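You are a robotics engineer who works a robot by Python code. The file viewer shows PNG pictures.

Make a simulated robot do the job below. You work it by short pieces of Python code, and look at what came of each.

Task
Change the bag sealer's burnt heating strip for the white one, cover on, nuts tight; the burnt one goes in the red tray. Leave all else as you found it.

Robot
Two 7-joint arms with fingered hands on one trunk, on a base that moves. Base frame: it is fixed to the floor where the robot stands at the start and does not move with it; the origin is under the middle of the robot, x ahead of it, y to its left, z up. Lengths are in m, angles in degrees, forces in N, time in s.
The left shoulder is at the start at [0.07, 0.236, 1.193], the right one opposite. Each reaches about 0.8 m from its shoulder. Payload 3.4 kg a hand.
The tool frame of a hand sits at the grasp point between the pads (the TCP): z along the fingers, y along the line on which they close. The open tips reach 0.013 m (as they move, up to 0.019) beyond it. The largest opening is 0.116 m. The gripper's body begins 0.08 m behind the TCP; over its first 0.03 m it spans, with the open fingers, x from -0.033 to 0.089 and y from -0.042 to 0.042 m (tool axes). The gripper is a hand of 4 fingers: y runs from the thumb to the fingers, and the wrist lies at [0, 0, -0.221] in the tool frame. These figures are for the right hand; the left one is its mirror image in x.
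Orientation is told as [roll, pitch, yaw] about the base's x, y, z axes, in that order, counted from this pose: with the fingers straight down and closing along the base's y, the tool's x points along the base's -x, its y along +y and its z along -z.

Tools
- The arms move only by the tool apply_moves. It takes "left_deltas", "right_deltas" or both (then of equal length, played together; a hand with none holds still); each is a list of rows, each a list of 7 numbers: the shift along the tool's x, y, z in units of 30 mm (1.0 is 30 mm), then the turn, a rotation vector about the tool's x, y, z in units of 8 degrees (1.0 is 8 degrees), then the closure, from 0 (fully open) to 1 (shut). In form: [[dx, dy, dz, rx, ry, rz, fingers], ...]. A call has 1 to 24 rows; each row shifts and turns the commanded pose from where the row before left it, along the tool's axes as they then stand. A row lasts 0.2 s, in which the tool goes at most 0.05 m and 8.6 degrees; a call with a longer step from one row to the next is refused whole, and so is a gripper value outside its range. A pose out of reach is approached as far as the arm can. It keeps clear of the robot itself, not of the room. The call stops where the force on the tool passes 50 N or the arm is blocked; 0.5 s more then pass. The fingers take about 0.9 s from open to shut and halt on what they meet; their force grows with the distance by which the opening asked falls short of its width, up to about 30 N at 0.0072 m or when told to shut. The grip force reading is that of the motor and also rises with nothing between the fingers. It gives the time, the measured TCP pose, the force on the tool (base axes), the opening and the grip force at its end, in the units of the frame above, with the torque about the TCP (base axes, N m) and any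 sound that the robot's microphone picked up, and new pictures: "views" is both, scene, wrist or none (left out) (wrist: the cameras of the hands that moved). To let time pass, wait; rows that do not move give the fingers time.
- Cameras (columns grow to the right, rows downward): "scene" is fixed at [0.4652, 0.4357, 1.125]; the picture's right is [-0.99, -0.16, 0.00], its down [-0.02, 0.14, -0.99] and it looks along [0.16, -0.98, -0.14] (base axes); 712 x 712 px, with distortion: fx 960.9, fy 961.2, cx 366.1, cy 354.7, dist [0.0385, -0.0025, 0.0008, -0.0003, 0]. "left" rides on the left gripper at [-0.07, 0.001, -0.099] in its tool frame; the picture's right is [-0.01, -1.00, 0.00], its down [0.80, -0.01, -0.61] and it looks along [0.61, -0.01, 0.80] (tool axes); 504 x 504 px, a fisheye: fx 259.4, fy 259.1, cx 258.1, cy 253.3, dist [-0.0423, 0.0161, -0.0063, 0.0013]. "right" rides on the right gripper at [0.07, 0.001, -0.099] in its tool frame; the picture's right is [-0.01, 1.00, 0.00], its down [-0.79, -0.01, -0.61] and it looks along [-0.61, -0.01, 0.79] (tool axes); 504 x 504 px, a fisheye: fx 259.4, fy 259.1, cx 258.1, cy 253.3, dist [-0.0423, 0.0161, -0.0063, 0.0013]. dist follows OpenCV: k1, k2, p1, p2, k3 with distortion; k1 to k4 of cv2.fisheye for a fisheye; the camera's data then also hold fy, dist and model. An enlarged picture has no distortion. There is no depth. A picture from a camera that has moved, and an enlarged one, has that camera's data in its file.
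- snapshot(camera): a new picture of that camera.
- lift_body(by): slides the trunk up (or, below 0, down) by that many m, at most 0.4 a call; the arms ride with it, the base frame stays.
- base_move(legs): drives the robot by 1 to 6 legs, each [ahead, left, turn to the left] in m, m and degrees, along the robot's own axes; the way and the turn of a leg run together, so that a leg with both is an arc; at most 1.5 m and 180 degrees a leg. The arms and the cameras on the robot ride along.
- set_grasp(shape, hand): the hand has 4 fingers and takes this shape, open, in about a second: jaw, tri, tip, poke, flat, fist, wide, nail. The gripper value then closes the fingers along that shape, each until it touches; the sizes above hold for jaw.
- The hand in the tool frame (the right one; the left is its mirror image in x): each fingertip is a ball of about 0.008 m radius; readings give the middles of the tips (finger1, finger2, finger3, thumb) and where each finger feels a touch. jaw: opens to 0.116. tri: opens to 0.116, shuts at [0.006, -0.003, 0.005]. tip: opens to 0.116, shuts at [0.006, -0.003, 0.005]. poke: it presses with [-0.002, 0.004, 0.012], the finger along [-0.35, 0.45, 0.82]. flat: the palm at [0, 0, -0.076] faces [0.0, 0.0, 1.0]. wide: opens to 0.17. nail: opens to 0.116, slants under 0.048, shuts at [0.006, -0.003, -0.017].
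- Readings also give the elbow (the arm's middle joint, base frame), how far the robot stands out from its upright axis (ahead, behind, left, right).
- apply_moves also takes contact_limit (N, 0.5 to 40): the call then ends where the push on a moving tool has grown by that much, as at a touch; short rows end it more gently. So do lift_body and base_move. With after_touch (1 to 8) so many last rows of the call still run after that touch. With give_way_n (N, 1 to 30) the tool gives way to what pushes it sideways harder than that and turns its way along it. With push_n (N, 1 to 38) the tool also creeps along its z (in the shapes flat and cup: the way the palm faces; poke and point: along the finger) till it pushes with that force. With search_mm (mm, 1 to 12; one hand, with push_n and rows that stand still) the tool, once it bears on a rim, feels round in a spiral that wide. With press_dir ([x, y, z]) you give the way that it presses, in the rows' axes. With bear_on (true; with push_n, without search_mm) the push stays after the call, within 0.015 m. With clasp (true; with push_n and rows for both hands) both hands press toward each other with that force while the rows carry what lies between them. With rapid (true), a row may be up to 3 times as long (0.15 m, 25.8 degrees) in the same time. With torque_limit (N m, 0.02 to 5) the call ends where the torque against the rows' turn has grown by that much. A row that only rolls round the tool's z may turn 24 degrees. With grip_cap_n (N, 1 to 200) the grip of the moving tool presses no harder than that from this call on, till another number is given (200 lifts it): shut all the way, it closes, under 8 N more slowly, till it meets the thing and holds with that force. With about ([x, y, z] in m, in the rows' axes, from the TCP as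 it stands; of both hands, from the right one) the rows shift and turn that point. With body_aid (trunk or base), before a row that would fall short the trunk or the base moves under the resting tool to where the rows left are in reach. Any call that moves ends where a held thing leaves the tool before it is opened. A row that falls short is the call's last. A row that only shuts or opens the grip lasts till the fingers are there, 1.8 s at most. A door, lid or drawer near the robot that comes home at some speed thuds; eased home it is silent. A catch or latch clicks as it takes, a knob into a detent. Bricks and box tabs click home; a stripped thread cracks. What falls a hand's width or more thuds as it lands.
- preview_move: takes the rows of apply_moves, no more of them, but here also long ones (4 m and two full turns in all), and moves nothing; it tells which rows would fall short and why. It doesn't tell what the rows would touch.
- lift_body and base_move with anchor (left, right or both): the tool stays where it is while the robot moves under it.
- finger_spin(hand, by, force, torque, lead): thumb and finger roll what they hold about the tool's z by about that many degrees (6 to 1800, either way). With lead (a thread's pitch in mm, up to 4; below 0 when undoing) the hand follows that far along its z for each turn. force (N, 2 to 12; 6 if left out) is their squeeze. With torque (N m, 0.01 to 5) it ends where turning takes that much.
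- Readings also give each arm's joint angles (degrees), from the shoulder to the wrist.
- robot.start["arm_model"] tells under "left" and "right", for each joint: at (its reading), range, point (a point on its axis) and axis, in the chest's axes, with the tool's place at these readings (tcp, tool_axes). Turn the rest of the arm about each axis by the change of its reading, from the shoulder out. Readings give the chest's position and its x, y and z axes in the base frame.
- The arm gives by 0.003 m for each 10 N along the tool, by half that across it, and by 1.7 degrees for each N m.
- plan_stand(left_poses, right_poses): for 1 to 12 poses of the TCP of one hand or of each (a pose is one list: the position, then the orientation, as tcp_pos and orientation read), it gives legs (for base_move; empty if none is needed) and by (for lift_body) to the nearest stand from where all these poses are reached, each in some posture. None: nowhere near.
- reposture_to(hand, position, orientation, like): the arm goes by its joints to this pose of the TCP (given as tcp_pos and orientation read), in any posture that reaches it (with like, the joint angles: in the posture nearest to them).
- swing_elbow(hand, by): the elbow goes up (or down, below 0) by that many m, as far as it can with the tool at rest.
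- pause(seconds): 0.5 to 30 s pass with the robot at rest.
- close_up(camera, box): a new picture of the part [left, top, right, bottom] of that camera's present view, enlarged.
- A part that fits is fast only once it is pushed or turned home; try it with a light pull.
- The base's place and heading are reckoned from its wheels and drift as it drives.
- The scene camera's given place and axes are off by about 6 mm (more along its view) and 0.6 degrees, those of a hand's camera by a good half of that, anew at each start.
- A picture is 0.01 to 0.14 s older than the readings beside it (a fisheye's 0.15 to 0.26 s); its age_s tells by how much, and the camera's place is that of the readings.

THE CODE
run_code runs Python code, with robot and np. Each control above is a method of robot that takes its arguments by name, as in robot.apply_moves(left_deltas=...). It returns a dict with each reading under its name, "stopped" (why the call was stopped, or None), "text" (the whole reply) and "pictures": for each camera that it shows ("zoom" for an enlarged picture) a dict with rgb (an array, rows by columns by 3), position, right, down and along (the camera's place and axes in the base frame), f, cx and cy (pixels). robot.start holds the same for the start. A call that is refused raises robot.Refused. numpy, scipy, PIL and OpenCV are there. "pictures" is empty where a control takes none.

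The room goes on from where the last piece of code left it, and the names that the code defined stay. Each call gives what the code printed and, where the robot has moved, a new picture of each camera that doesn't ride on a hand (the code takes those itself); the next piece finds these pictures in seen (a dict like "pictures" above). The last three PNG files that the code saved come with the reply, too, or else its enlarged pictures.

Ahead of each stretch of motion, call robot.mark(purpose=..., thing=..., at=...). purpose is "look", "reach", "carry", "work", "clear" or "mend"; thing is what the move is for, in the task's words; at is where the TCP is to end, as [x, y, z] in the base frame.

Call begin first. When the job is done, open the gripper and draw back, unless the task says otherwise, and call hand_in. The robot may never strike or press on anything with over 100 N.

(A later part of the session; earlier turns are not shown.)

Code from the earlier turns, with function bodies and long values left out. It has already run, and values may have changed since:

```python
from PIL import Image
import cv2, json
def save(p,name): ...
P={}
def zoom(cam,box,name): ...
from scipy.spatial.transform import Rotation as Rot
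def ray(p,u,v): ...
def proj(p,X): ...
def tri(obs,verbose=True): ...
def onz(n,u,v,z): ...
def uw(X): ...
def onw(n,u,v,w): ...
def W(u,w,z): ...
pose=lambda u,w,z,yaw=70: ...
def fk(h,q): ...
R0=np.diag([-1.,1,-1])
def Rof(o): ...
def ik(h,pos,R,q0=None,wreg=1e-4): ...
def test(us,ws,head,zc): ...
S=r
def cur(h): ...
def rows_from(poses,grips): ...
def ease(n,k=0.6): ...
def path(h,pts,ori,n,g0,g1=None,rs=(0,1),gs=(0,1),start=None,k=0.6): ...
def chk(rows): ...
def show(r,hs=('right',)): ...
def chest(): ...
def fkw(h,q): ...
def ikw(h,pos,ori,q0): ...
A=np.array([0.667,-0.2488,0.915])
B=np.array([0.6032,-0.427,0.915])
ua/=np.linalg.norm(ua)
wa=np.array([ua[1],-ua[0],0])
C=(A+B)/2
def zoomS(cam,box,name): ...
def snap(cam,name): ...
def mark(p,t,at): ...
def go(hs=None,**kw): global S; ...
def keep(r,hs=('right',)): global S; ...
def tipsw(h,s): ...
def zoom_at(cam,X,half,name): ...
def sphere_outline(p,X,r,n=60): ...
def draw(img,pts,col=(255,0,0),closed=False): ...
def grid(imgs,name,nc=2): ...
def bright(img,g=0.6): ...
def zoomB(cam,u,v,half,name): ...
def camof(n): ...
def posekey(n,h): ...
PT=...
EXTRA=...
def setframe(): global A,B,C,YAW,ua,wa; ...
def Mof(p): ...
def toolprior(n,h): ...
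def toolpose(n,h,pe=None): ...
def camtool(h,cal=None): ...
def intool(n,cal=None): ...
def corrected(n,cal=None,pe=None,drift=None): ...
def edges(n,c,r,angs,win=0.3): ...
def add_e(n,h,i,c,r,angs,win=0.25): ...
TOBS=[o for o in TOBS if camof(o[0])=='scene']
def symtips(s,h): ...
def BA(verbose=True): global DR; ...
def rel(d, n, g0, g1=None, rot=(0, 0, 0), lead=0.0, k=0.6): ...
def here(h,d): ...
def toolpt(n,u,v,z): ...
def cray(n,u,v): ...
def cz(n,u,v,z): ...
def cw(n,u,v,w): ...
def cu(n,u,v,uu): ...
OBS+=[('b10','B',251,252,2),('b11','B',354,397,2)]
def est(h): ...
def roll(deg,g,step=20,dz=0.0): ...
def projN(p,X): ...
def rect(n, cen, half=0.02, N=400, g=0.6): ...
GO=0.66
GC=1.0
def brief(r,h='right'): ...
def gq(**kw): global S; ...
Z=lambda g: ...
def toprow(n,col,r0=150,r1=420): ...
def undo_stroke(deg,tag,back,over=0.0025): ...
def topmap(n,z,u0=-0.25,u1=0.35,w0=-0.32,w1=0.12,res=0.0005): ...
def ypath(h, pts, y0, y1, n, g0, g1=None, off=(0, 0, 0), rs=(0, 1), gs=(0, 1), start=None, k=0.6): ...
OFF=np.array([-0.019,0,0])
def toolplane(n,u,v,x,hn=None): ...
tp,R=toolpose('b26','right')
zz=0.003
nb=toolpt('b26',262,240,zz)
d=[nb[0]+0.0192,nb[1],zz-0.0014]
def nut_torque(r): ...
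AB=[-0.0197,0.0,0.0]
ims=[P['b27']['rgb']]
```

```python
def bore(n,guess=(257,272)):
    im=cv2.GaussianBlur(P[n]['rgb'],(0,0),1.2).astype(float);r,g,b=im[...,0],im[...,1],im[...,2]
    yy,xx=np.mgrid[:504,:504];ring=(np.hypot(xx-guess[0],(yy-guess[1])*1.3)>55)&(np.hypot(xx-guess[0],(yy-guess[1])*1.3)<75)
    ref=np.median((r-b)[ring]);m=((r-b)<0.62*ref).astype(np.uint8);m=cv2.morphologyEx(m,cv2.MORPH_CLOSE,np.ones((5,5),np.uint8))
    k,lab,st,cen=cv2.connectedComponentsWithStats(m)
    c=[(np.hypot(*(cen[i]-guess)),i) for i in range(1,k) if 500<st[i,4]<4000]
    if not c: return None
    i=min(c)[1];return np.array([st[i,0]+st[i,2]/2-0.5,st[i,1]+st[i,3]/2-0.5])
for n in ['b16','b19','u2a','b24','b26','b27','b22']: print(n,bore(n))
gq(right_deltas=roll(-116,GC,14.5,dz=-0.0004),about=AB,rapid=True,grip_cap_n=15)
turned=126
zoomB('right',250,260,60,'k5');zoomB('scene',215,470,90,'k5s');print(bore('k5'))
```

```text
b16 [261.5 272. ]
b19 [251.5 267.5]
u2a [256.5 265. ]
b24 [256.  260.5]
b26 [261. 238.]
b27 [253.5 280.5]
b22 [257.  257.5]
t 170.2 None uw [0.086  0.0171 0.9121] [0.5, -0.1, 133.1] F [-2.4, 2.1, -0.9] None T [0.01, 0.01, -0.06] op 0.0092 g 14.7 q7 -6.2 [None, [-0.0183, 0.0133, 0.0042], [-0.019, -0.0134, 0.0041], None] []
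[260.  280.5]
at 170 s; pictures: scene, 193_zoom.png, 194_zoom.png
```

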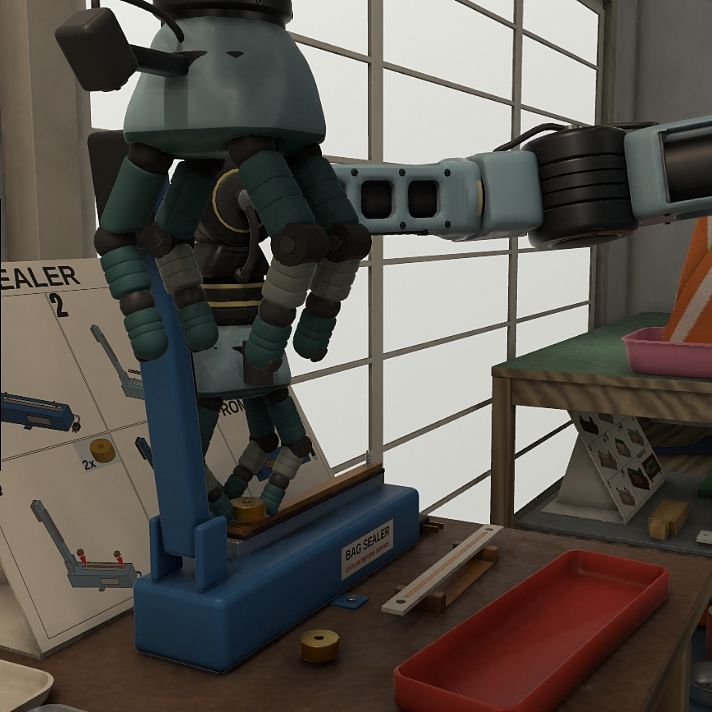

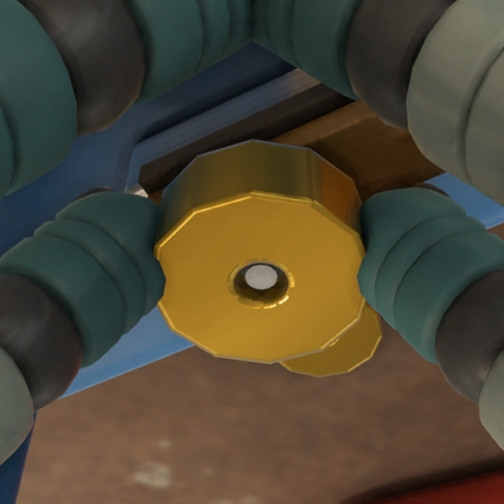

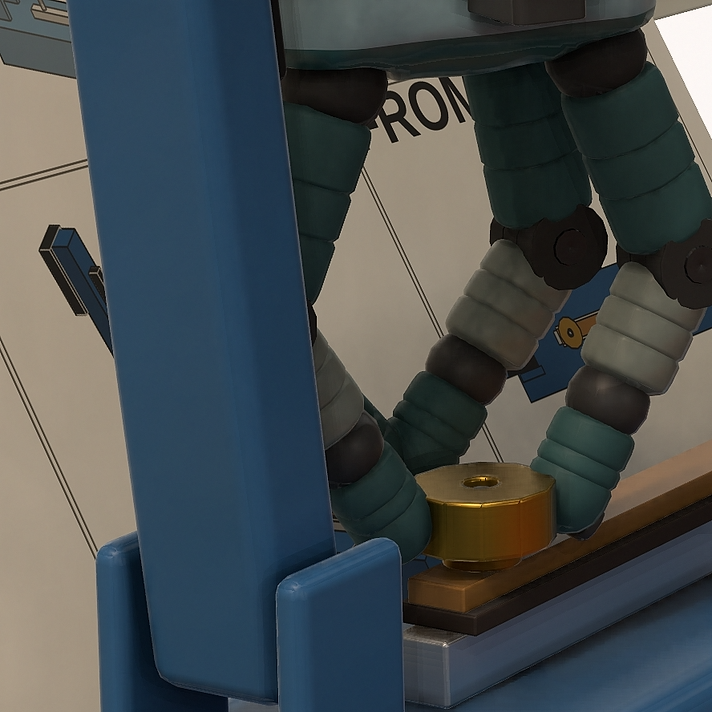

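```python
def okf(r,lim=10): return r['stopped'] is None and np.linalg.norm(r['right_wrist_force'])<lim
ims=[]
for i in range(10):
    r=gq(right_deltas=Z(GO)+roll(126,GO,18),about=AB,rapid=True)
    zoomB('right',250,260,60,'k6');c=bore('k6');print('   bore',c)
    if not okf(r,4) or c is None or abs(c[0]-258)>20 or abs(c[1]-272)>22: print('check');break
    r=gq(right_deltas=Z(GC)+roll(-126,GC,18,dz=-0.00035),about=AB,rapid=True);turned+=126
    if i%3==0: ims+=[zoomB('right',250,260,60,'k7')['rgb'],cv2.resize(zoomB('scene',250,500,50,'k7s')['rgb'],(504,504))]
    if not okf(r): print('check');break
print(turned);grid(ims,'g.png',4 if len(ims)%4==0 else 2)
```

```text
t 175.8 None uw [ 0.0853 -0.0163  0.913 ] [-0.2, 0.1, 6.9] F [-0.1, 0.1, 0.8] None T [0.02, -0.03, 0.01] op 0.0398 g 0.1 q7 127.7 None []
   bore [262.5 271. ]
t 183.0 None uw [0.0862 0.0175 0.9138] [0.3, -0.2, 133.1] F [-2.7, 0.1, -1.4] None T [-0.02, 0.02, 0.03] op 0.0077 g 15.0 q7 -6.0 [None, [-0.0184, 0.0144, 0.0037], [-0.0191, -0.0134, 0.0035], None] []
t 186.2 None uw [ 0.0848 -0.0164  0.9139] [0.2, 0.2, 7.1] F [-0.9, -0.6, -0.7] None T [0.0, -0.01, 0.02] op 0.04 g 0.1 q7 127.5 None []
   bore [261.5 280. ]
t 193.3 None uw [0.0861 0.0178 0.9122] [0.5, -0.1, 132.9] F [1.2, -1.8, -0.8] None T [-0.07, 0.01, -0.02] op 0.0069 g 15.1 q7 -5.4 [None, [-0.0195, 0.0138, 0.0048], [-0.0204, -0.0135, 0.0046], None] []
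t 196.3 None uw [ 0.0868 -0.0176  0.9146] [-0.1, 0.4, 7.0] F [-0.5, -0.7, -0.3] None T [0.0, -0.03, -0.02] op 0.0404 g 0.1 q7 127.9 None []
   bore [252.5 269.5]
t 203.4 None uw [0.0853 0.0183 0.9141] [0.2, 0.1, 133.1] F [-4.1, -0.9, -1.1] None T [-0.03, -0.01, 0.03] op 0.0075 g 15.1 q7 -5.7 [None, [-0.02, 0.0133, 0.0043], [-0.018, -0.013, 0.0045], None] []
t 206.8 None uw [ 0.0865 -0.0169  0.9139] [-0.2, 0.2, 6.9] F [0.1, -0.2, -0.9] None T [-0.02, 0.03, 0.04] op 0.0407 g 0.1 q7 128.4 None []
   bore [259.5 275. ]
t 211.3 None uw [0.0856 0.0172 0.9138] [0.1, -0.3, 133.2] F [-3.2, -1.0, -2.1] None T [-0.09, -0.01, 0.04] op 0.0049 g 14.7 q7 -5.6 [None, [-0.0196, 0.0131, 0.0038], [-0.0195, -0.0134, 0.0042], None] []
t 214.2 None uw [ 0.0863 -0.0174  0.9159] [0.0, 0.1, 7.0] F [-0.3, 0.4, 0.0] None T [0.03, -0.01, 0.03] op 0.0394 g 0.1 q7 128.5 None []
   bore [258.5 264.5]
t 221.3 None uw [0.086  0.0186 0.9158] [0.2, -0.2, 133.3] F [-4.1, 0.0, -0.8] None T [-0.03, 0.02, 0.03] op 0.0079 g 15.6 q7 -5.9 [None, [-0.0177, 0.0143, 0.0061], [-0.0186, -0.0117, 0.0045], None] []
t 224.4 None uw [ 0.0853 -0.0182  0.9168] [0.2, 0.1, 7.0] F [0.2, 0.1, -0.1] None T [-0.03, -0.03, -0.03] op 0.0398 g 0.0 q7 128.2 None []
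   bore [256.  265.5]
t 231.5 None uw [0.0859 0.0174 0.916 ] [0.2, -0.1, 132.9] F [-2.1, 0.5, -0.2] None T [-0.03, -0.03, -0.04] op 0.0092 g 14.9 q7 -5.5 [None, [-0.0181, 0.0123, 0.0048], [-0.0199, -0.0124, 0.0043], None] []
t 234.4 None uw [ 0.086  -0.0166  0.9172] [-0.1, 0.3, 7.1] F [-0.4, 0.7, -0.2] None T [0.01, 0.03, -0.01] op 0.0395 g 0.0 q7 128.3 None []
   bore [257. 262.]
t 241.5 None uw [0.0857 0.0182 0.9156] [0.3, -0.3, 133.3] F [-2.5, 0.1, -0.6] None T [-0.02, 0.03, 0.02] op 0.0062 g 15.1 q7 -5.6 [None, [-0.0185, 0.0137, 0.0043], [-0.0208, -0.013, 0.0043], None] []
t 244.8 None uw [ 0.0863 -0.0172  0.9179] [0.2, 0.3, 7.1] F [0.6, 0.2, 0.0] None T [0.01, -0.02, 0.0] op 0.0397 g 0.1 q7 128.2 None []
   bore [253.5 261.5]
t 252.1 None uw [0.0847 0.0179 0.9167] [0.2, -0.1, 133.1] F [-2.7, 2.3, -4.3] None T [-0.02, -0.05, -0.01] op 0.008 g 15.1 q7 -5.4 [None, [-0.0205, 0.013, 0.0043], [-0.0175, -0.0145, 0.0038], None] []
t 255.9 None uw [ 0.0859 -0.0177  0.9192] [0.1, 0.2, 7.2] F [0.3, 0.1, -0.5] None T [0.02, 0.01, -0.01] op 0.0405 g 0.0 q7 128.3 None []
   bore [257. 254.]
t 259.7 None uw [0.0853 0.0173 0.918 ] [0.4, 0.1, 133.0] F [-3.4, 1.0, -0.8] None T [-0.01, 0.0, 0.04] op 0.0043 g 15.5 q7 -5.4 [None, [-0.0195, 0.0128, 0.0044], [-0.0186, -0.0123, 0.0042], None] []
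t 262.6 None uw [ 0.0877 -0.018   0.9188] [-0.1, 0.0, 7.2] F [-0.9, 0.1, -0.7] None T [0.0, 0.0, -0.01] op 0.0403 g 0.0 q7 128.6 None []
   bore [254.5 255.5]
t 269.7 None uw [0.0856 0.0173 0.9194] [0.1, -0.2, 133.0] F [-3.5, 0.2, -0.7] None T [-0.02, 0.0, 0.01] op 0.0066 g 15.3 q7 -5.3 [None, [-0.0184, 0.0125, 0.0037], [-0.019, -0.013, 0.004], None] []
1386
at 270 s; pictures: scene
```

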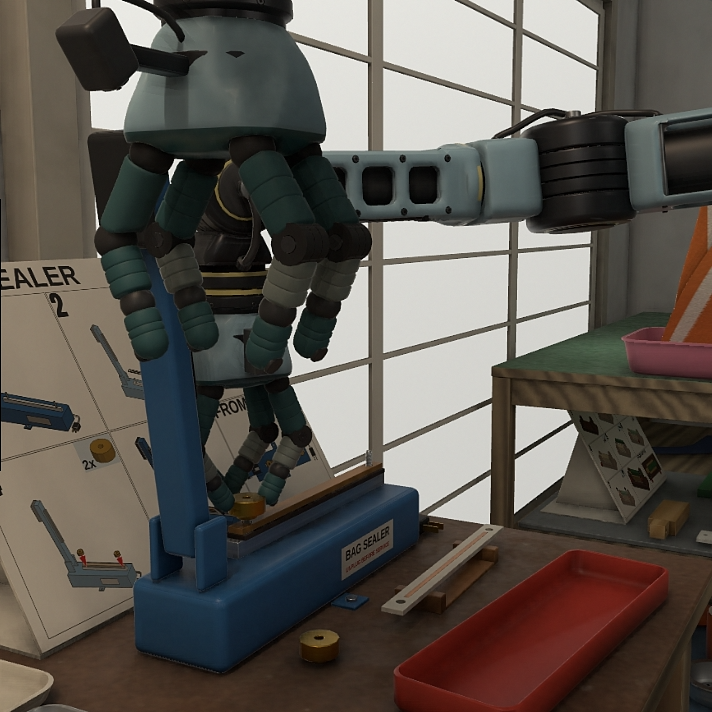

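```python
zoomS('scene',[200,450,300,550],'c20');zoomS('right',[190,200,310,320],'b28')
Image.open('g.png').save('g3.png')
```

```text
at 272 s; pictures: c20.png, b28.png
```

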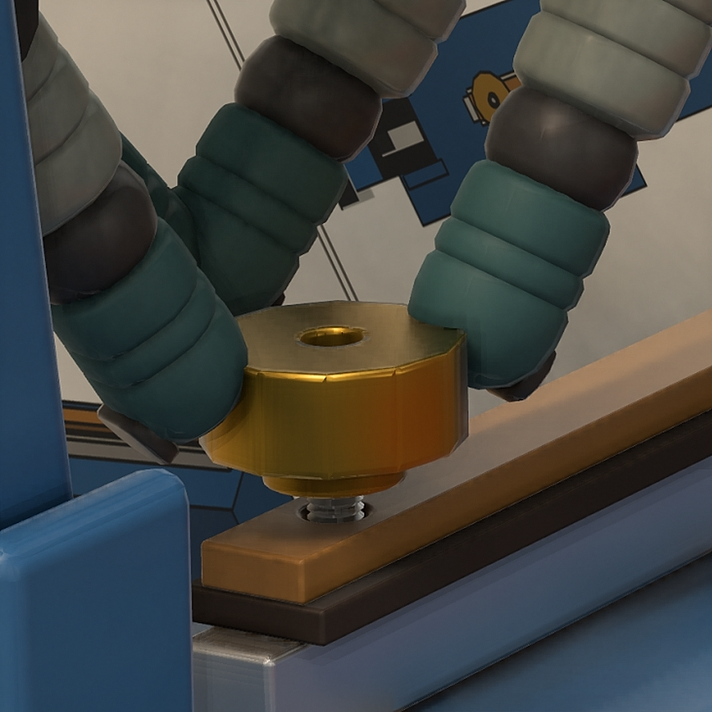

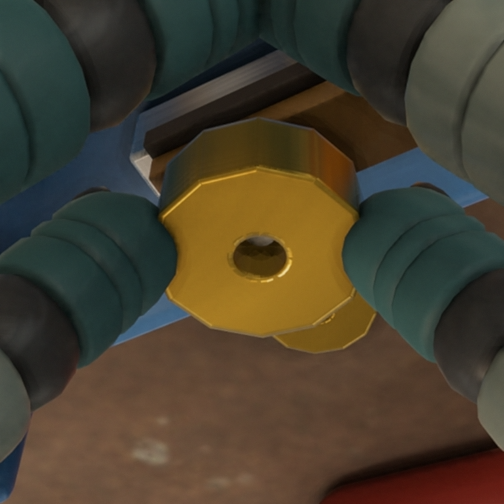

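```python
def holerow(n):
    return toprow(n,345,250,420)
print(holerow('c20'))
back=0.003;ims=[]
for i in range(3):
    r=gq(right_deltas=Z(GO)+roll(126,GO,18,dz=back),about=AB,rapid=True)
    zoomB('right',250,260,60,'k6');c=bore('k6');print('   bore',c)
    if not okf(r,4) or c is None or abs(c[0]-258)>20 or abs(c[1]-272)>22: print('check');break
    r=gq(right_deltas=Z(GC)+roll(-126,GC,18,dz=-0.0028)+Z(GC)*2,about=AB,rapid=True);turned+=126;back=0.0027
    ims+=[zoomB('right',250,260,60,'k7')['rgb'],cv2.resize(zoomB('scene',250,500,50,'k7s')['rgb'],(504,504))]
    if r['right_mean force'][2]>-1.6 or not okf(r): break
print(turned);grid(ims,'g4.png',2)
```

```text
303
t 277.4 None uw [ 0.087  -0.0177  0.9154] [0.2, 0.2, 7.1] F [-0.3, -1.0, -0.4] None T [-0.02, -0.01, -0.01] op 0.0404 g 0.0 q7 128.2 None []
   bore [253.5 271.5]
t 284.5 None uw [0.085  0.0184 0.9189] [0.5, -0.2, 133.0] F [-2.2, 0.5, -1.4] [-0.17, -0.38, -0.64] T [0.04, -0.01, 0.01] op 0.0063 g 14.0 q7 -5.5 [None, [-0.0179, 0.0138, 0.004], [-0.0203, -0.0133, 0.0038], None] []
1512
at 285 s; pictures: scene, g4.png
```

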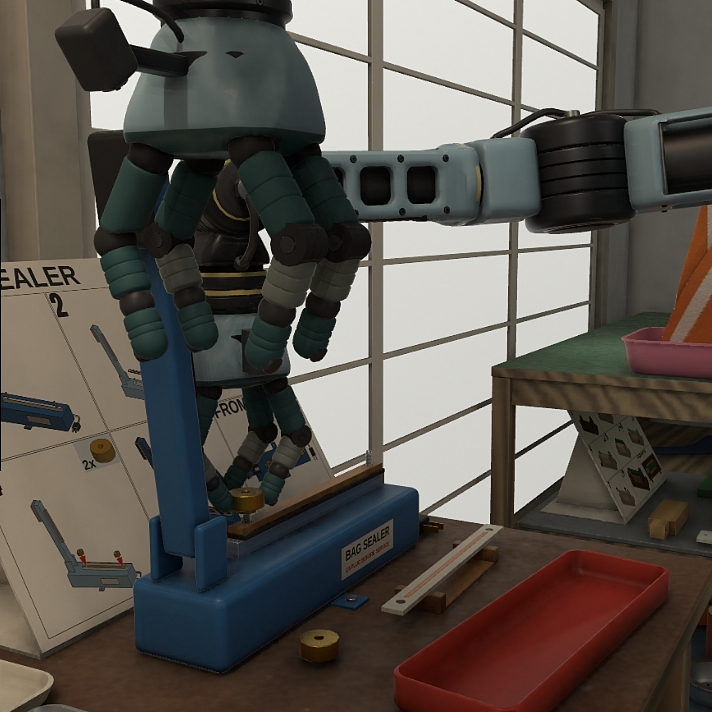

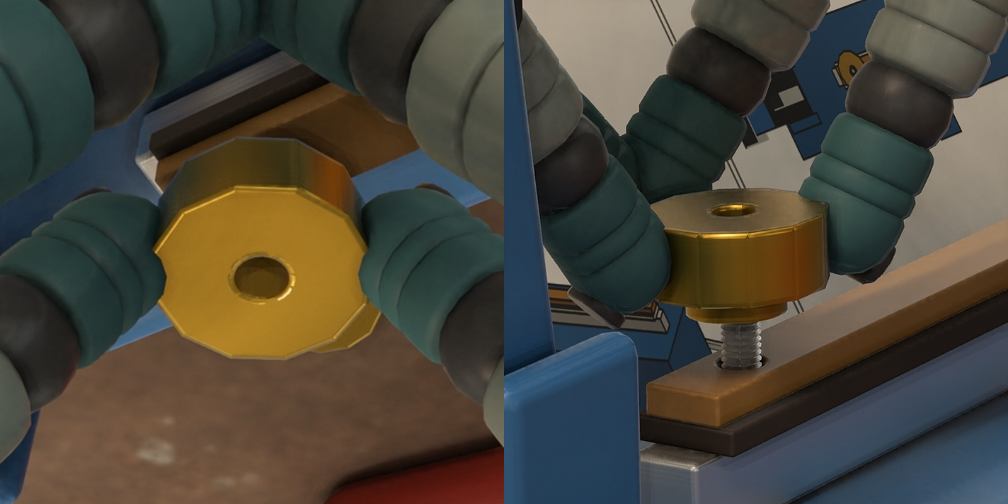

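```python
FREE_A=dict(S)
def knuckle(yt):
    d=np.array([yt-0.03,0.088]);D=np.linalg.norm(d);a=np.arccos(np.clip((0.0464**2+D*D-0.0526**2)/(2*0.0464*D),-1,1))+np.arctan2(d[0],d[1]);return 0.03+0.0464*np.sin(a),-0.083+0.0464*np.cos(a)
def handpts(h,ynear,yfar):
    L=[]
    for x,yt in ((0.019,ynear),(-0.019,yfar)):
        yk,zk=knuckle(yt)
        for s in (1,-1):
            for t in np.linspace(0,1,5): L.append((x,s*(yt+(yk-yt)*t),0.005+(zk-0.005)*t,0.0095));L.append((x,s*(yk+(0.03-yk)*t),zk+(-0.083-zk)*t,0.011))
            for dx in (-0.007,0.007): L.append((x+dx,s*yk,zk,0.009))
    for x in (-0.018,0.018):
        for y in (-0.027,0.027): L.append((x,y,-0.095,0.017))
    for z in (-0.095,-0.115):
        for y in (-0.008,0.008): L.append((-0.047,y,z,0.011))
    L+=[(0.075,0,-0.105,0.022),(0,0,-0.13,0.035),(0,0,-0.17,0.035),(0,0,-0.221,0.054)]
    L=np.array(L)
    if h=='left': L[:,0]*=-1
    return L
def sdbox(p,lo,hi):
    q=np.maximum(np.array(lo)-p,p-np.array(hi));return np.linalg.norm(np.maximum(q,0),axis=-1)+np.minimum(q.max(-1),0)
def uwN(X): d=X-C;return np.stack([d@ua,d@wa,X[...,2]],-1)
def obst(p):
    sh=p.copy();sh[:,0]-=0.135*(p[:,2]-0.924)
    Rt=Rot.from_euler('z',-6.0,degrees=True).as_matrix();tr=(p-[0.032,-0.208,0])@Rt.T
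    return {'lever':sdbox(sh,[0.155,-0.016,0.89],[0.19,0.016,1.18]),'ears':sdbox(p,[0.148,-0.024,0.87],[0.182,0.024,0.919]),'body':sdbox(p,[-0.13,-0.037,0.8],[0.18,0.037,0.876]),
      'tray':sdbox(tr,[-0.142,-0.046,0.8],[0.142,0.046,0.843]),'white':sdbox(p,[-0.16,-0.114,0.8],[0.062,-0.09,0.837]),'parkB':sdbox(p,[0.111,-0.092,0.8],[0.139,-0.064,0.835]),
      'studs':np.minimum(sdbox(p,[0.092,-0.003,0.88],[0.099,0.003,0.91]),sdbox(p,[-0.099,-0.003,0.88],[-0.092,0.003,0.91]))}
def play(h,rows,start=None):
    p,R=start or cur(h);out=[(p,R)]
    for r in rows: p=p+R@np.array(r[:3])*0.03;R=R@Rot.from_rotvec(np.radians(np.array(r[3:6])*8)).as_matrix();out.append((p,R))
    return out
def clear(h,rows,yn,yf,start=None,arm=True):
    H=handpts(h,yn,yf);best={};o='left' if h=='right' else 'right';po,Ro=cur(o);Ho=handpts(o,0.03,0.03);Xo=po+Ho[:,:3]@Ro.T;q=np.array(S[h+'_joint angles']);co,Rb=chest()
    for i,(p,R) in enumerate(play(h,rows,start)):
        X=p+H[:,:3]@R.T;rad=H[:,3]
        if arm:
            q,e,pts=ik(h,Rb.T@(p-co),Rb.T@R,q);el=Rb@pts[3]+co;wr=Rb@pts[5]+co
            X=np.vstack([X,[wr+(el-wr)*t for t in np.linspace(0.1,1,10)]]);rad=np.r_[rad,[0.04]*9,0.055]
        D=obst(uwN(X));D['other']=(np.linalg.norm(X[:,None]-Xo[None],axis=-1)-Ho[:,3]).min(1)
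        for k,v in D.items():
            m=(v-rad).min()
            if k not in best or m<best[k][0]: best[k]=(round(float(m),4),i)
    return best
up=rel([0,0,-0.016],4,GC)
st=play('right',up,est('right'))[-1]
rows=ypath('right',[W(0.098,-0.055,0.94),W(0.135,-0.095,0.93),W(0.183,-0.088,0.89),W(0.187,-0.078,0.848)],133,-5,18,GC,off=OFF,rs=(0,0.75),start=st)
print(chk(rows),clear('right',rows,0.004,0.02,start=st))
print(clear('right',Z(GO),0.028,0.028,start=play('right',rows,st)[-1],arm=False))
```

```text
(18, np.float64(0.02112831999091719), np.float64(13.244025006001632)) {'lever': (0.0134, 0), 'ears': (0.0238, 18), 'body': (0.0163, 18), 'tray': (0.024, 17), 'white': (0.083, 18), 'parkB': (0.0198, 18), 'studs': (0.0148, 2), 'other': (0.0343, 13)}
{'lever': (0.0219, 1), 'ears': (0.0238, 0), 'body': (0.0164, 1), 'tray': (0.0319, 0), 'white': (0.0727, 0), 'parkB': (0.0114, 0), 'studs': (0.059, 0), 'other': (0.0415, 1)}
at 287 s; pictures: none, as the robot has not moved
```

```python
mark('carry','near nut',W(0.187,-0.078,0.836)-Rof([0,0,-5])@OFF)
r=gq(right_deltas=up,contact_limit=6)
if r['stopped'] is None:
    zoomS('scene',[200,450,300,550],'c21')
    rows=ypath('right',[W(0.098,-0.055,0.94),W(0.135,-0.095,0.93),W(0.183,-0.088,0.89),W(0.187,-0.078,0.846)],133,-5,18,GC,off=OFF,rs=(0,0.75))
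    gq(right_deltas=rows,rapid=True)
    gq(right_deltas=[[0,0,0.003/0.03,0,0,0,GC]]*2+[[0,0,0.0015/0.03,0,0,0,GC]]*6,contact_limit=2.5)
    zoomS('right',[190,200,310,320],'b29')
    u,v=proj(corrected('scene1'),W(0.187,-0.078,0.83));zoomS('scene',[int(u-60),592,int(u+60),712],'c22')
```

```text
t 288.4 None uw [0.0873 0.0175 0.9341] [0.3, -0.2, 132.9] F [0.7, -0.4, -0.4] None T [-0.03, 0.01, 0.02] op 0.0063 g 15.2 q7 -5.0 [None, [-0.0184, 0.0131, 0.0041], [-0.02, -0.0128, 0.0037], None] []
t 293.2 None uw [ 0.1821 -0.0966  0.8485] [-0.2, 0.1, -4.9] F [0.7, 0.0, -0.8] None T [0.01, -0.03, 0.01] op 0.0063 g 14.8 q7 151.9 [None, [-0.0187, 0.0132, 0.004], [-0.0191, -0.0128, 0.0042], None] []
t 295.7 stopped in row 8 (right hand): the force on the tool changed by as much as was asked; the commanded pose now lies on the row's line, as far along as the tool got uw [ 0.1816 -0.0985  0.8347] [-0.1, -0.2, -4.9] F [-0.6, -0.3, 0.4] None T [-0.01, 0.0, -0.01] op 0.0063 g 15.3 q7 151.4 [None, [-0.018, 0.0128, 0.0037], [-0.019, -0.0128, 0.0043], None] []
at 296 s; pictures: scene, c21.png, b29.png, c22.png
```

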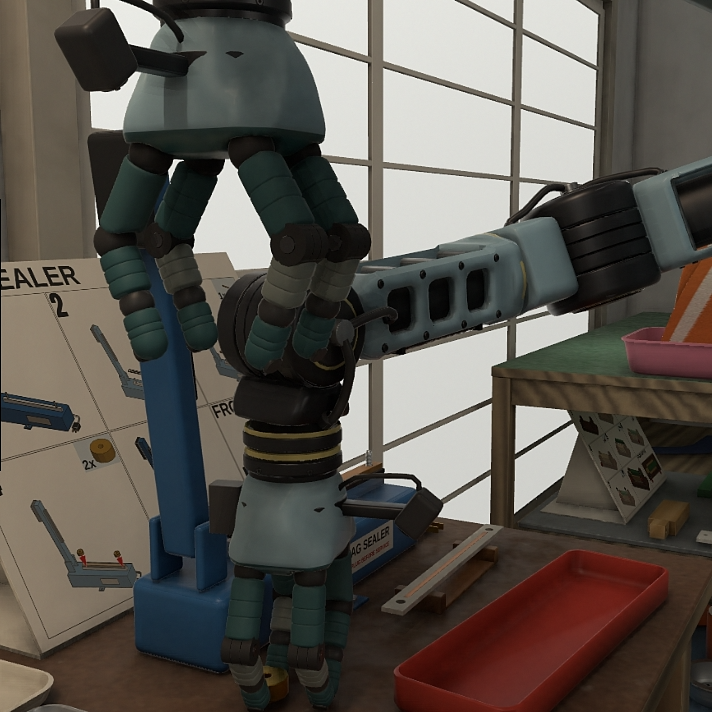

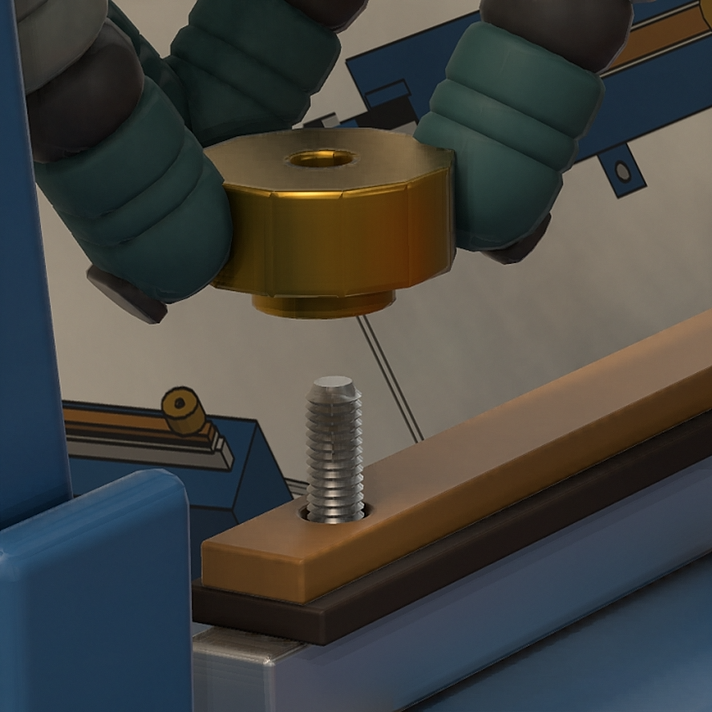

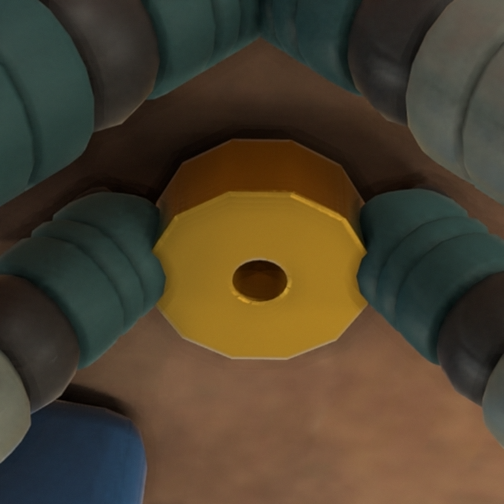

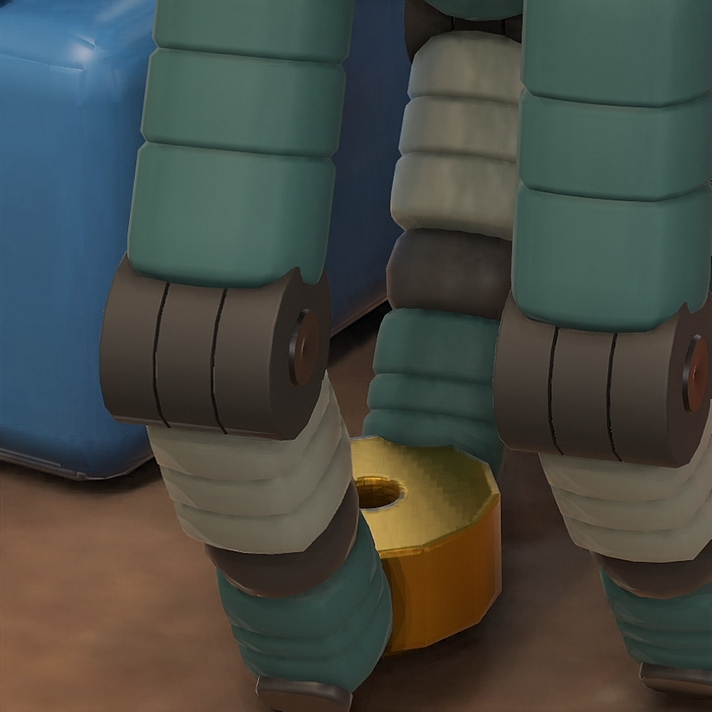

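```python
PARK_A=dict(S);PARK_A_pose=toolpose('b29','right')
mark('clear','near nut',W(-0.18,-0.06,0.96))
gq(right_deltas=Z(0.8)+Z(GO))
zoomS('right',[190,200,310,320],'b30')
keepS=dict(S)
Rr=ypath('right',[W(0.18,-0.099,0.875),W(0.13,-0.105,0.925),W(-0.05,-0.09,0.96),W(-0.18,-0.06,0.96)],-5,YAW,18,GO,0.6,rs=(0.2,1))
print(chk(Rr),clear('right',Rr,0.028,0.028))
Lr=ypath('left',[W(0.15,-0.17,1.03),W(0.02,-0.09,0.975),W(0,0,0.928)],70,YAW,16,0.6,0.72)
print(chk(Lr),clear('left',Lr,0.03,0.03))
print(robot.preview_move(left_deltas=Lr)['text'])
for zc in (0.902,0.93,0.96):
  for q0 in ([82,0,-91,62,-97,85,63],[100,0,-100,62,-80,85,63],[65,0,-80,62,-110,85,63]):
    q,e,pts=ikw('left',W(0,0,zc),[0,0,YAW],q0);_,_,pts=fkw('left',q);X=np.array([pts[5]+(pts[3]-pts[5])*t for t in np.linspace(0,1,21)]);print(zc,q.round(),uw(pts[3]).round(3),obst(uwN(X))['lever'].min().round(3))
```

```text
t 298.4 None uw [ 0.1808 -0.0983  0.833 ] [-0.1, -0.1, -4.9] F [0.2, -0.2, -0.3] [0.19, -0.15, 1.09] T [0.0, -0.02, 0.0] op 0.0384 g 0.1 q7 151.5 None []
(18, np.float64(0.03272854664330118), np.float64(6.777930489908409)) {'lever': (0.0241, 0), 'ears': (0.0177, 0), 'body': (0.0141, 0), 'tray': (0.03, 1), 'white': (0.0635, 0), 'parkB': (0.0051, 0), 'studs': (0.0529, 14), 'other': (0.0385, 3)}
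(16, np.float64(0.037585067848546816), np.float64(0.04002030457422594)) {'lever': (0.0501, 16), 'ears': (0.1116, 10), 'body': (0.0376, 16), 'tray': (0.1215, 12), 'white': (0.0947, 15), 'parkB': (0.1223, 16), 'studs': (0.0672, 15), 'other': (-0.0365, 7)}
left hand would fall short: row 4, 5, 6, 7, 8, 9, 10, 11, 12, 13, 14, 15, 16 (row 4: the arm would meet the other arm; short by 0.012 m and 0.0 degrees; another posture of the arm reaches the last pose; with body_aid the robot looks for a place from which the rows are in reach)
left fingertips at the last pose, as now bent (base frame): [[0.608, -0.307, 0.923], [0.595, -0.343, 0.923], [0.653, -0.364, 0.923], [0.666, -0.328, 0.923]]
0.902 [ 82.   1. -91.  62. -96.  86.  62.] [ 0.253 -0.169  1.149] 0.089
0.902 [  91.    0. -104.   62.  -83.   78.   62.] [ 0.248 -0.166  1.183] 0.09
0.902 [  74.    0.  -78.   62. -109.   93.   60.] [ 0.25  -0.175  1.118] 0.091
0.93 [ 85.   2. -89.  63. -95.  89.  62.] [ 0.255 -0.167  1.162] 0.089
0.93 [  94.    1. -103.   63.  -81.   81.   62.] [ 0.251 -0.166  1.197] 0.091
0.93 [  77.    1.  -77.   63. -108.   96.   61.] [ 0.251 -0.172  1.13 ] 0.091
0.96 [ 88.   2. -87.  64. -93.  91.  62.] [ 0.256 -0.166  1.176] 0.09
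0.96 [  96.    1. -101.   64.  -80.   83.   62.] [ 0.253 -0.167  1.211] 0.094
0.96 [  80.    0.  -75.   64. -106.   99.   61.] [ 0.251 -0.17   1.143] 0.091
at 298 s; pictures: scene, b30.png
```

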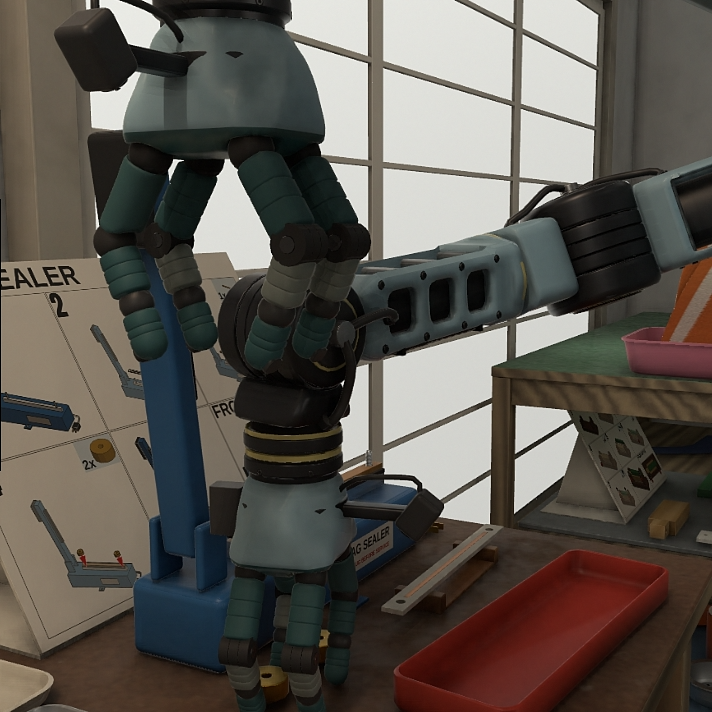

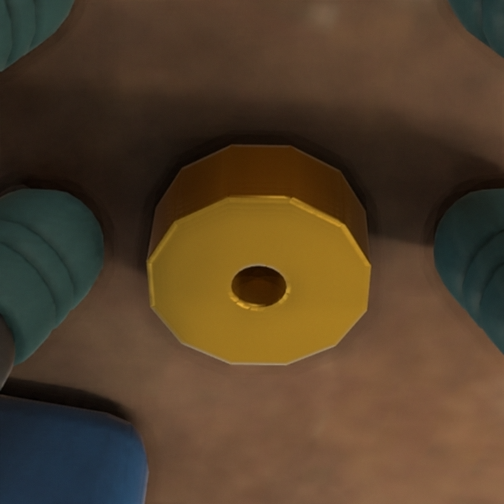

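```python
RR=Rr+Z(0.6)*6;LL=Z(0.6)*8+Lr
pv=robot.preview_move(left_deltas=LL,right_deltas=RR)['text'];print(pv)
if 'short' not in pv:
    mark('reach','cover',W(0,0,0.9025))
    go(left_deltas=LL,right_deltas=RR)
    snap('left','l3');snap('right','r6');zoomS('scene',[250,410,390,550],'c23')
```

```text
every row is in reach
left fingertips at the last pose, as now bent (base frame): [[0.608, -0.307, 0.923], [0.595, -0.343, 0.923], [0.653, -0.364, 0.923], [0.666, -0.328, 0.923]]
right fingertips at the last pose, as now bent (base frame): [[0.483, -0.493, 0.956], [0.494, -0.457, 0.956], [0.544, -0.475, 0.956], [0.533, -0.511, 0.956]]
t 304.6 stopped None
left [0.6311, -0.3351, 0.9297] [-0.2, -0.2, 70.5] uw [-0.0004  0.0012  0.9297] F [-0.4, 0.5, -0.7] T [0.01, 0.0, 0.01] open 0.0309 grip 0.0
  tips [[-0.0196, 0.024, 0.0047], [0.0191, 0.0241, 0.0047], [0.0186, -0.0237, 0.0052], [-0.0192, -0.0247, 0.005]] q [89.4, 2.3, -97.6, 65.2, -87.7, 82.9, 63.3] elbow [ 0.2533 -0.1659  1.1849]
right [0.5121, -0.4845, 0.9607] [-0.1, -0.2, 70.5] uw [-0.1811 -0.0606  0.9607] F [0.8, -0.5, 0.5] T [0.02, 0.0, 0.01] open 0.0467 grip 0.0
  tips [[0.0183, 0.0315, 0.0033], [-0.0192, 0.0316, 0.0041], [-0.019, -0.0302, 0.0054], [0.0195, -0.0308, 0.0038]] q [78.9, 55.1, -78.8, 110.0, -95.4, 93.8, 53.6] elbow [-0.4065 -0.2637  1.1675]
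  | left joints allow a turn about the tool's z of: [230.0, -110.0]
  | right joints allow a turn about the tool's z of: [120.0, -220.0]
at 305 s; pictures: scene, l3.png, r6.png, c23.png
```

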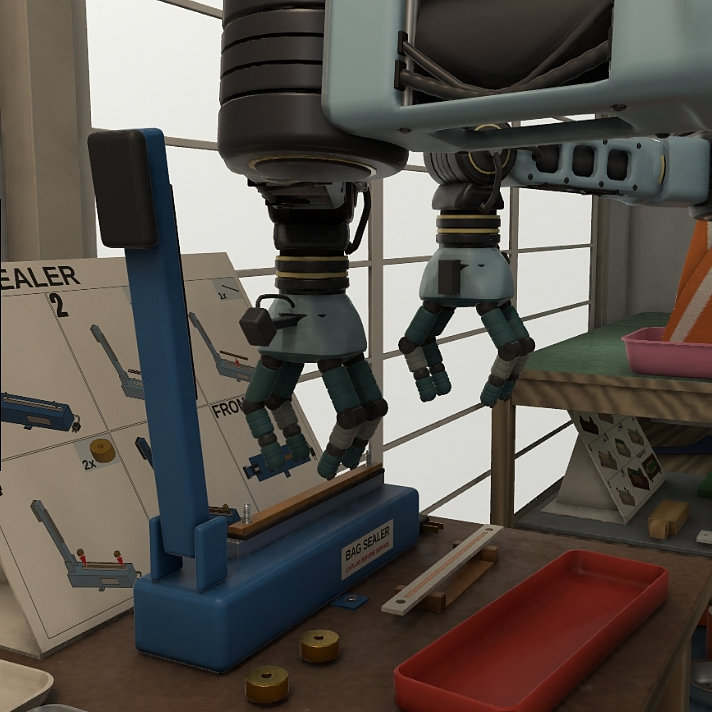

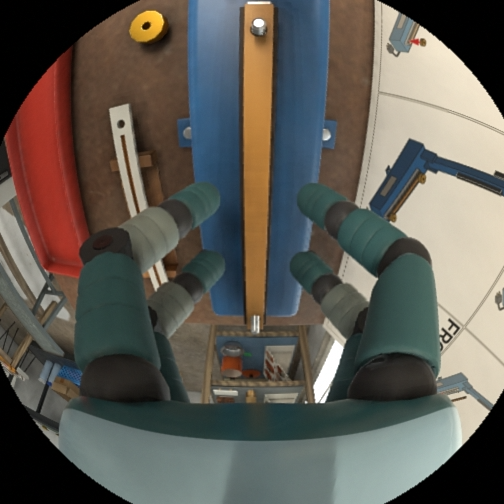

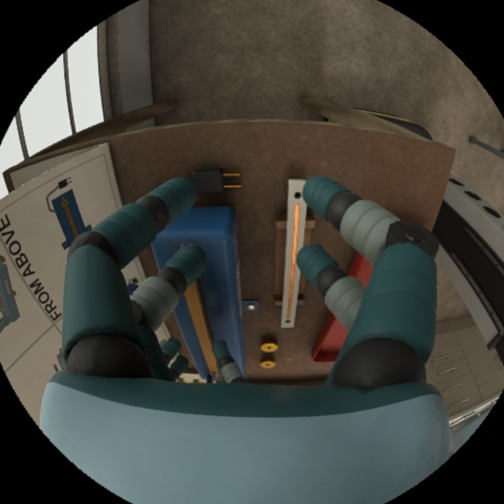

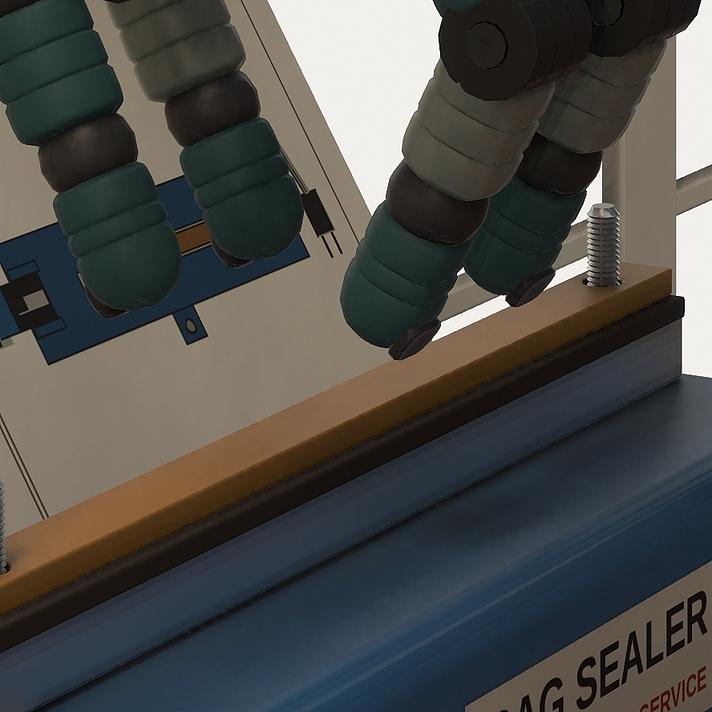

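```python
ims=[zoomB('left',258,42,42,'d1')['rgb'],zoomB('left',256,320,42,'d2')['rgb'],zoomB('left',258,235,84,'d3')['rgb'],zoomB('left',135,100,84,'d4')['rgb']]
grid(ims,'g.png')
pc=corrected('c23');im=bright(P['c23']['rgb']).copy();tp,R=toolpose('l3','left')
for t in symtips(S,'left'): draw(im,sphere_outline(pc,tp+R@t,0.0078));print(proj(pc,tp+R@t))
Image.fromarray(im).save('g2.png');print(uw(tp))
```

```text
[391.2294 282.1443]
[509.0607 231.7101]
[260.8067 198.1515]
[136.0015 245.7484]
[-0.0014  0.0011  0.9292]
at 305 s; pictures: g.png, g2.png
```

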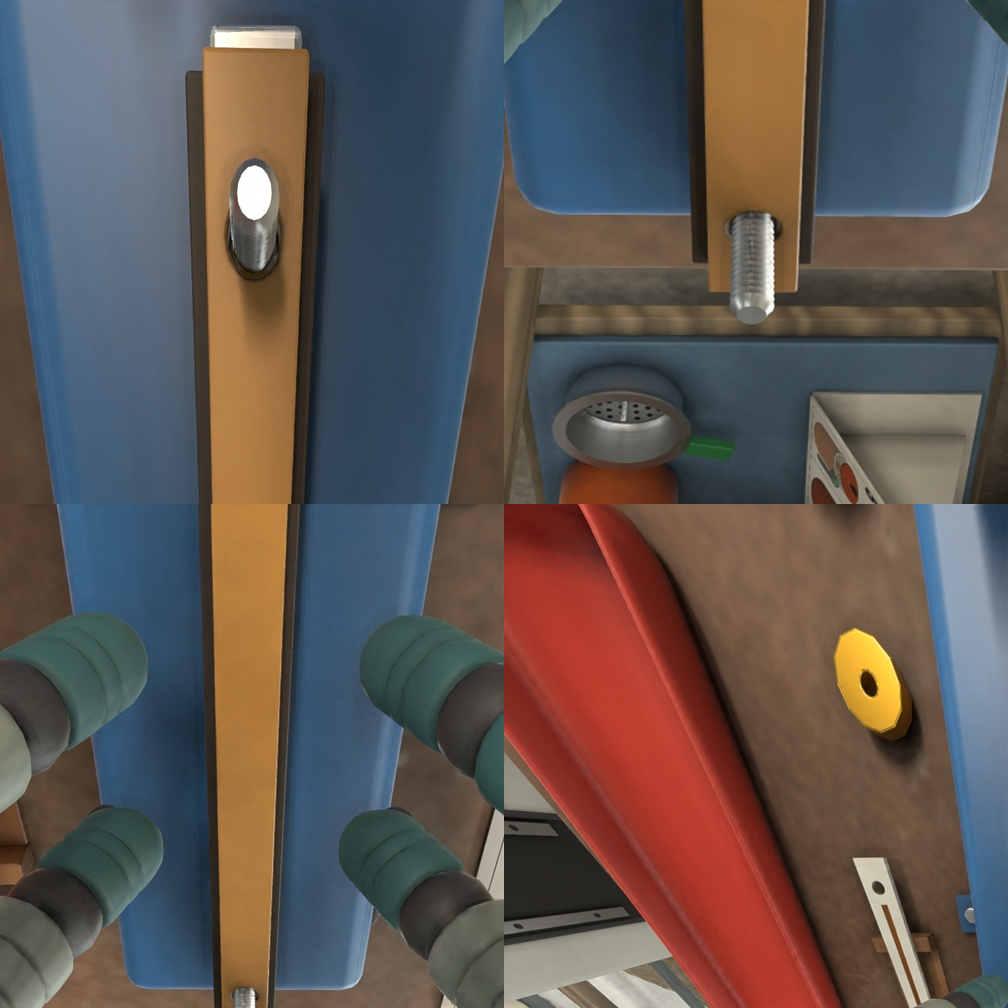

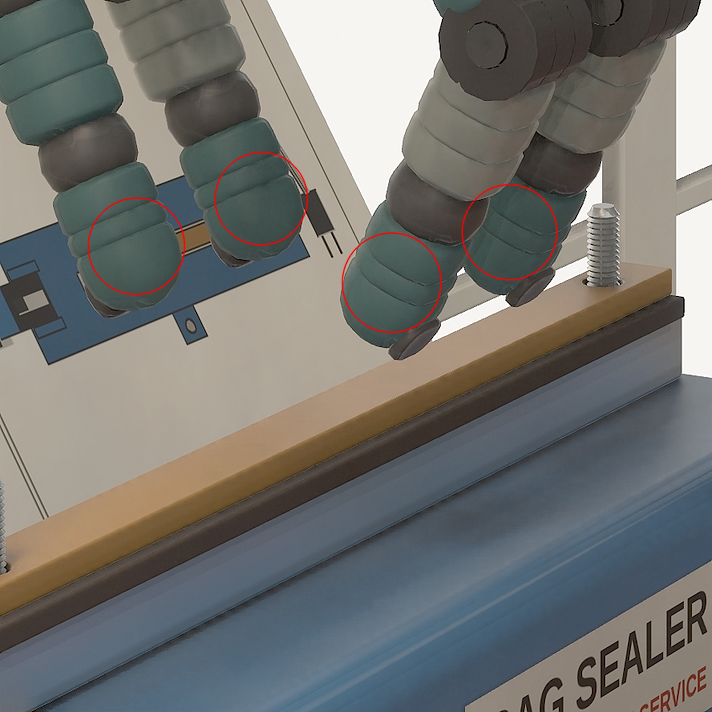

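```python
PT['tA']=A-[0,0,0.001];PT['tB']=B-[0,0,0.001]
OBS+=[('c14','tB',346,357,2),('c21','tA',333,382,2),('b1','tB',254,292,1.5),('b8','tB',259,271,1.5),('b10','tB',251,250,1.5),('b2','tA',249,231,1.5),
('d1','tA',254,192,2),('d2','tB',248,315,1.5),('b25','tA',265,323,1.5),('b25','A',265,327,2),('b26','tA',261,235,1.5),('b26','A',262,240,2),('d4','h1',375,384,1.5),('d4','s1',466,410,2)]
TOBS+=[('c23','left',0,391,298,3),('c23','left',1,510,248,3),('c23','left',2,256,214,3),('c23','left',3,131,262,3)]
EXTRA.append(lambda pt:list((pt['tA']-pt['A'])[:2]/0.0001)+list((pt['tB']-pt['B'])[:2]/0.0001)+[(pt['tA'][2]-pt['tB'][2])/0.0002])
add_e('d3','left',0,(97,160),50,range(-90,31,20));add_e('d3','left',3,(410,160),50,range(150,271,20))
add_e('d3','left',1,(120,346),42,range(-70,31,20));add_e('d3','left',2,(381,347),42,range(150,251,20))
BA();setframe()
tp,R=toolpose('l3','left');print(uw(tp),Rot.from_matrix(R@R0).as_euler('xyz',degrees=True));print('studs in tool',R.T@(PT['tA']-tp),R.T@(PT['tB']-tp))
print('cover z',uw(cw('z7',292,436,-0.007)),uw(cw('c23',360,438,-0.007)),uw(cw('c23',360,465,-0.007)))
for i,(u,v) in enumerate([(391,298),(510,248),(256,214),(131,262)]):
    w=uw(tp+R@symtips(S,'left')[i])[1];print(uw(cw('c23',u,v,w)),uw(tp+R@symtips(S,'left')[i]))
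```

```text
edge rms 0.0002340647448447392
chi2 67.00774248488331 181 re [np.float64(0.0077480545955309656)]
scene [-0.5336  3.5648 10.6177] [-0.0986  0.2753  0.0692] sd [1.8 1.5 1.8]
left [-0.9706  0.749   4.3315] [-0.3791  0.0904  0.0414] sd [0.2 0.3 0.4]
right [4.2925 2.312  3.736 ] [-0.1437 -0.1385 -0.1915] sd [0.4 0.4 0.5]
drift [-0.0004 -0.0008 -0.0013]
A [ 0.662  -0.2451  0.912 ] [0.0947 0.0001 0.912 ] sd [0.3 0.3 0.4]
B [ 0.5979 -0.4245  0.9117] [-0.0957  0.      0.9117] sd [0.3 0.3 0.4]
h1 [ 0.5478 -0.2562  0.8376] [ 0.0459 -0.1038  0.8376] sd [0.4 0.4 0.5]
h2 [ 0.4874 -0.4368  0.8376] [-0.1445 -0.0999  0.8376] sd [0.5 0.5 0.6]
s1 [ 0.5909 -0.2889  0.8253] [ 0.0296 -0.0522  0.8253] sd [0.4 0.5 0.6]
s2 [ 0.6898 -0.3247  0.8253] [0.0291 0.053  0.8253] sd [0.6 0.7 0.8]
tA [ 0.662  -0.2451  0.911 ] [0.0947 0.0001 0.911 ] sd [0.3 0.3 0.4]
tB [ 0.598  -0.4245  0.911 ] [-0.0957  0.0001  0.911 ] sd [0.3 0.3 0.4]
yaw 70.33370171958946
[-0.0008  0.001   0.9278] [-0.1665 -0.2379 70.5188]
studs in tool [-0.0959  0.0007  0.0172] [0.0945 0.0013 0.0165]
cover z [ 0.1103 -0.007   0.897 ] [ 0.001  -0.007   0.8933] [ 0.001  -0.007   0.8888]
[ 0.0179 -0.0232  0.9227] [ 0.0182 -0.0232  0.9229]
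[-0.0204 -0.0231  0.9223] [-0.0198 -0.0231  0.9227]
[-0.0187  0.0252  0.9227] [-0.0197  0.0252  0.9228]
[0.0192 0.025  0.9229] [0.0183 0.025  0.923 ]
at 305 s; pictures: none, as the robot has not moved
```

```python
mark('reach','cover',W(0,0,0.903))
gq(left_deltas=rel([-0.0007,0.001,0.0243],6,0.72,0.77,rot=(0,0.0,0.18),lead=0.3),contact_limit=4)
def tipcheck(h,n,hn):
    pc=corrected(n);im=bright(P[n]['rgb']).copy();tp,R=toolpose(hn,h)
    for t in symtips(S,h): draw(im,sphere_outline(pc,tp+R@t,0.008));print(proj(pc,tp+R@t),uw(tp+R@t))
    return im
zoomB('scene',313,490,50,'c24');zoomB('left',258,235,84,'d5');zoomB('left',258,42,42,'d6');zoomB('left',256,330,42,'d7')
im=tipcheck('left','c24','d5');pc=corrected('c24')
for w,z in ((-0.007,0.897),(0.007,0.897),(-0.009,0.892)): draw(im,[proj(pc,W(-0.1,w,z)),proj(pc,W(0.1,w,z))],(0,255,0))
Image.fromarray(im).save('g2.png');grid([P[k]['rgb'] for k in ('d5','d6','d7')],'g.png',3)
```

```text
t 306.4 None uw [0.0001 0.0001 0.9055] [-0.2, -0.2, 70.5] F [-0.3, 0.2, 0.0] None T [-0.01, 0.0, -0.02] op 0.0261 g 0.1 q7 63.0 None []
[441.2353 405.0862] [ 0.019  -0.0219  0.8994]
[606.9328 325.2918] [-0.019  -0.0218  0.8992]
[290.1641 277.0447] [-0.0189  0.0221  0.8994]
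[115.5639 352.7477] [0.0191 0.022  0.8995]
at 306 s; pictures: scene, g2.png, g.png
```

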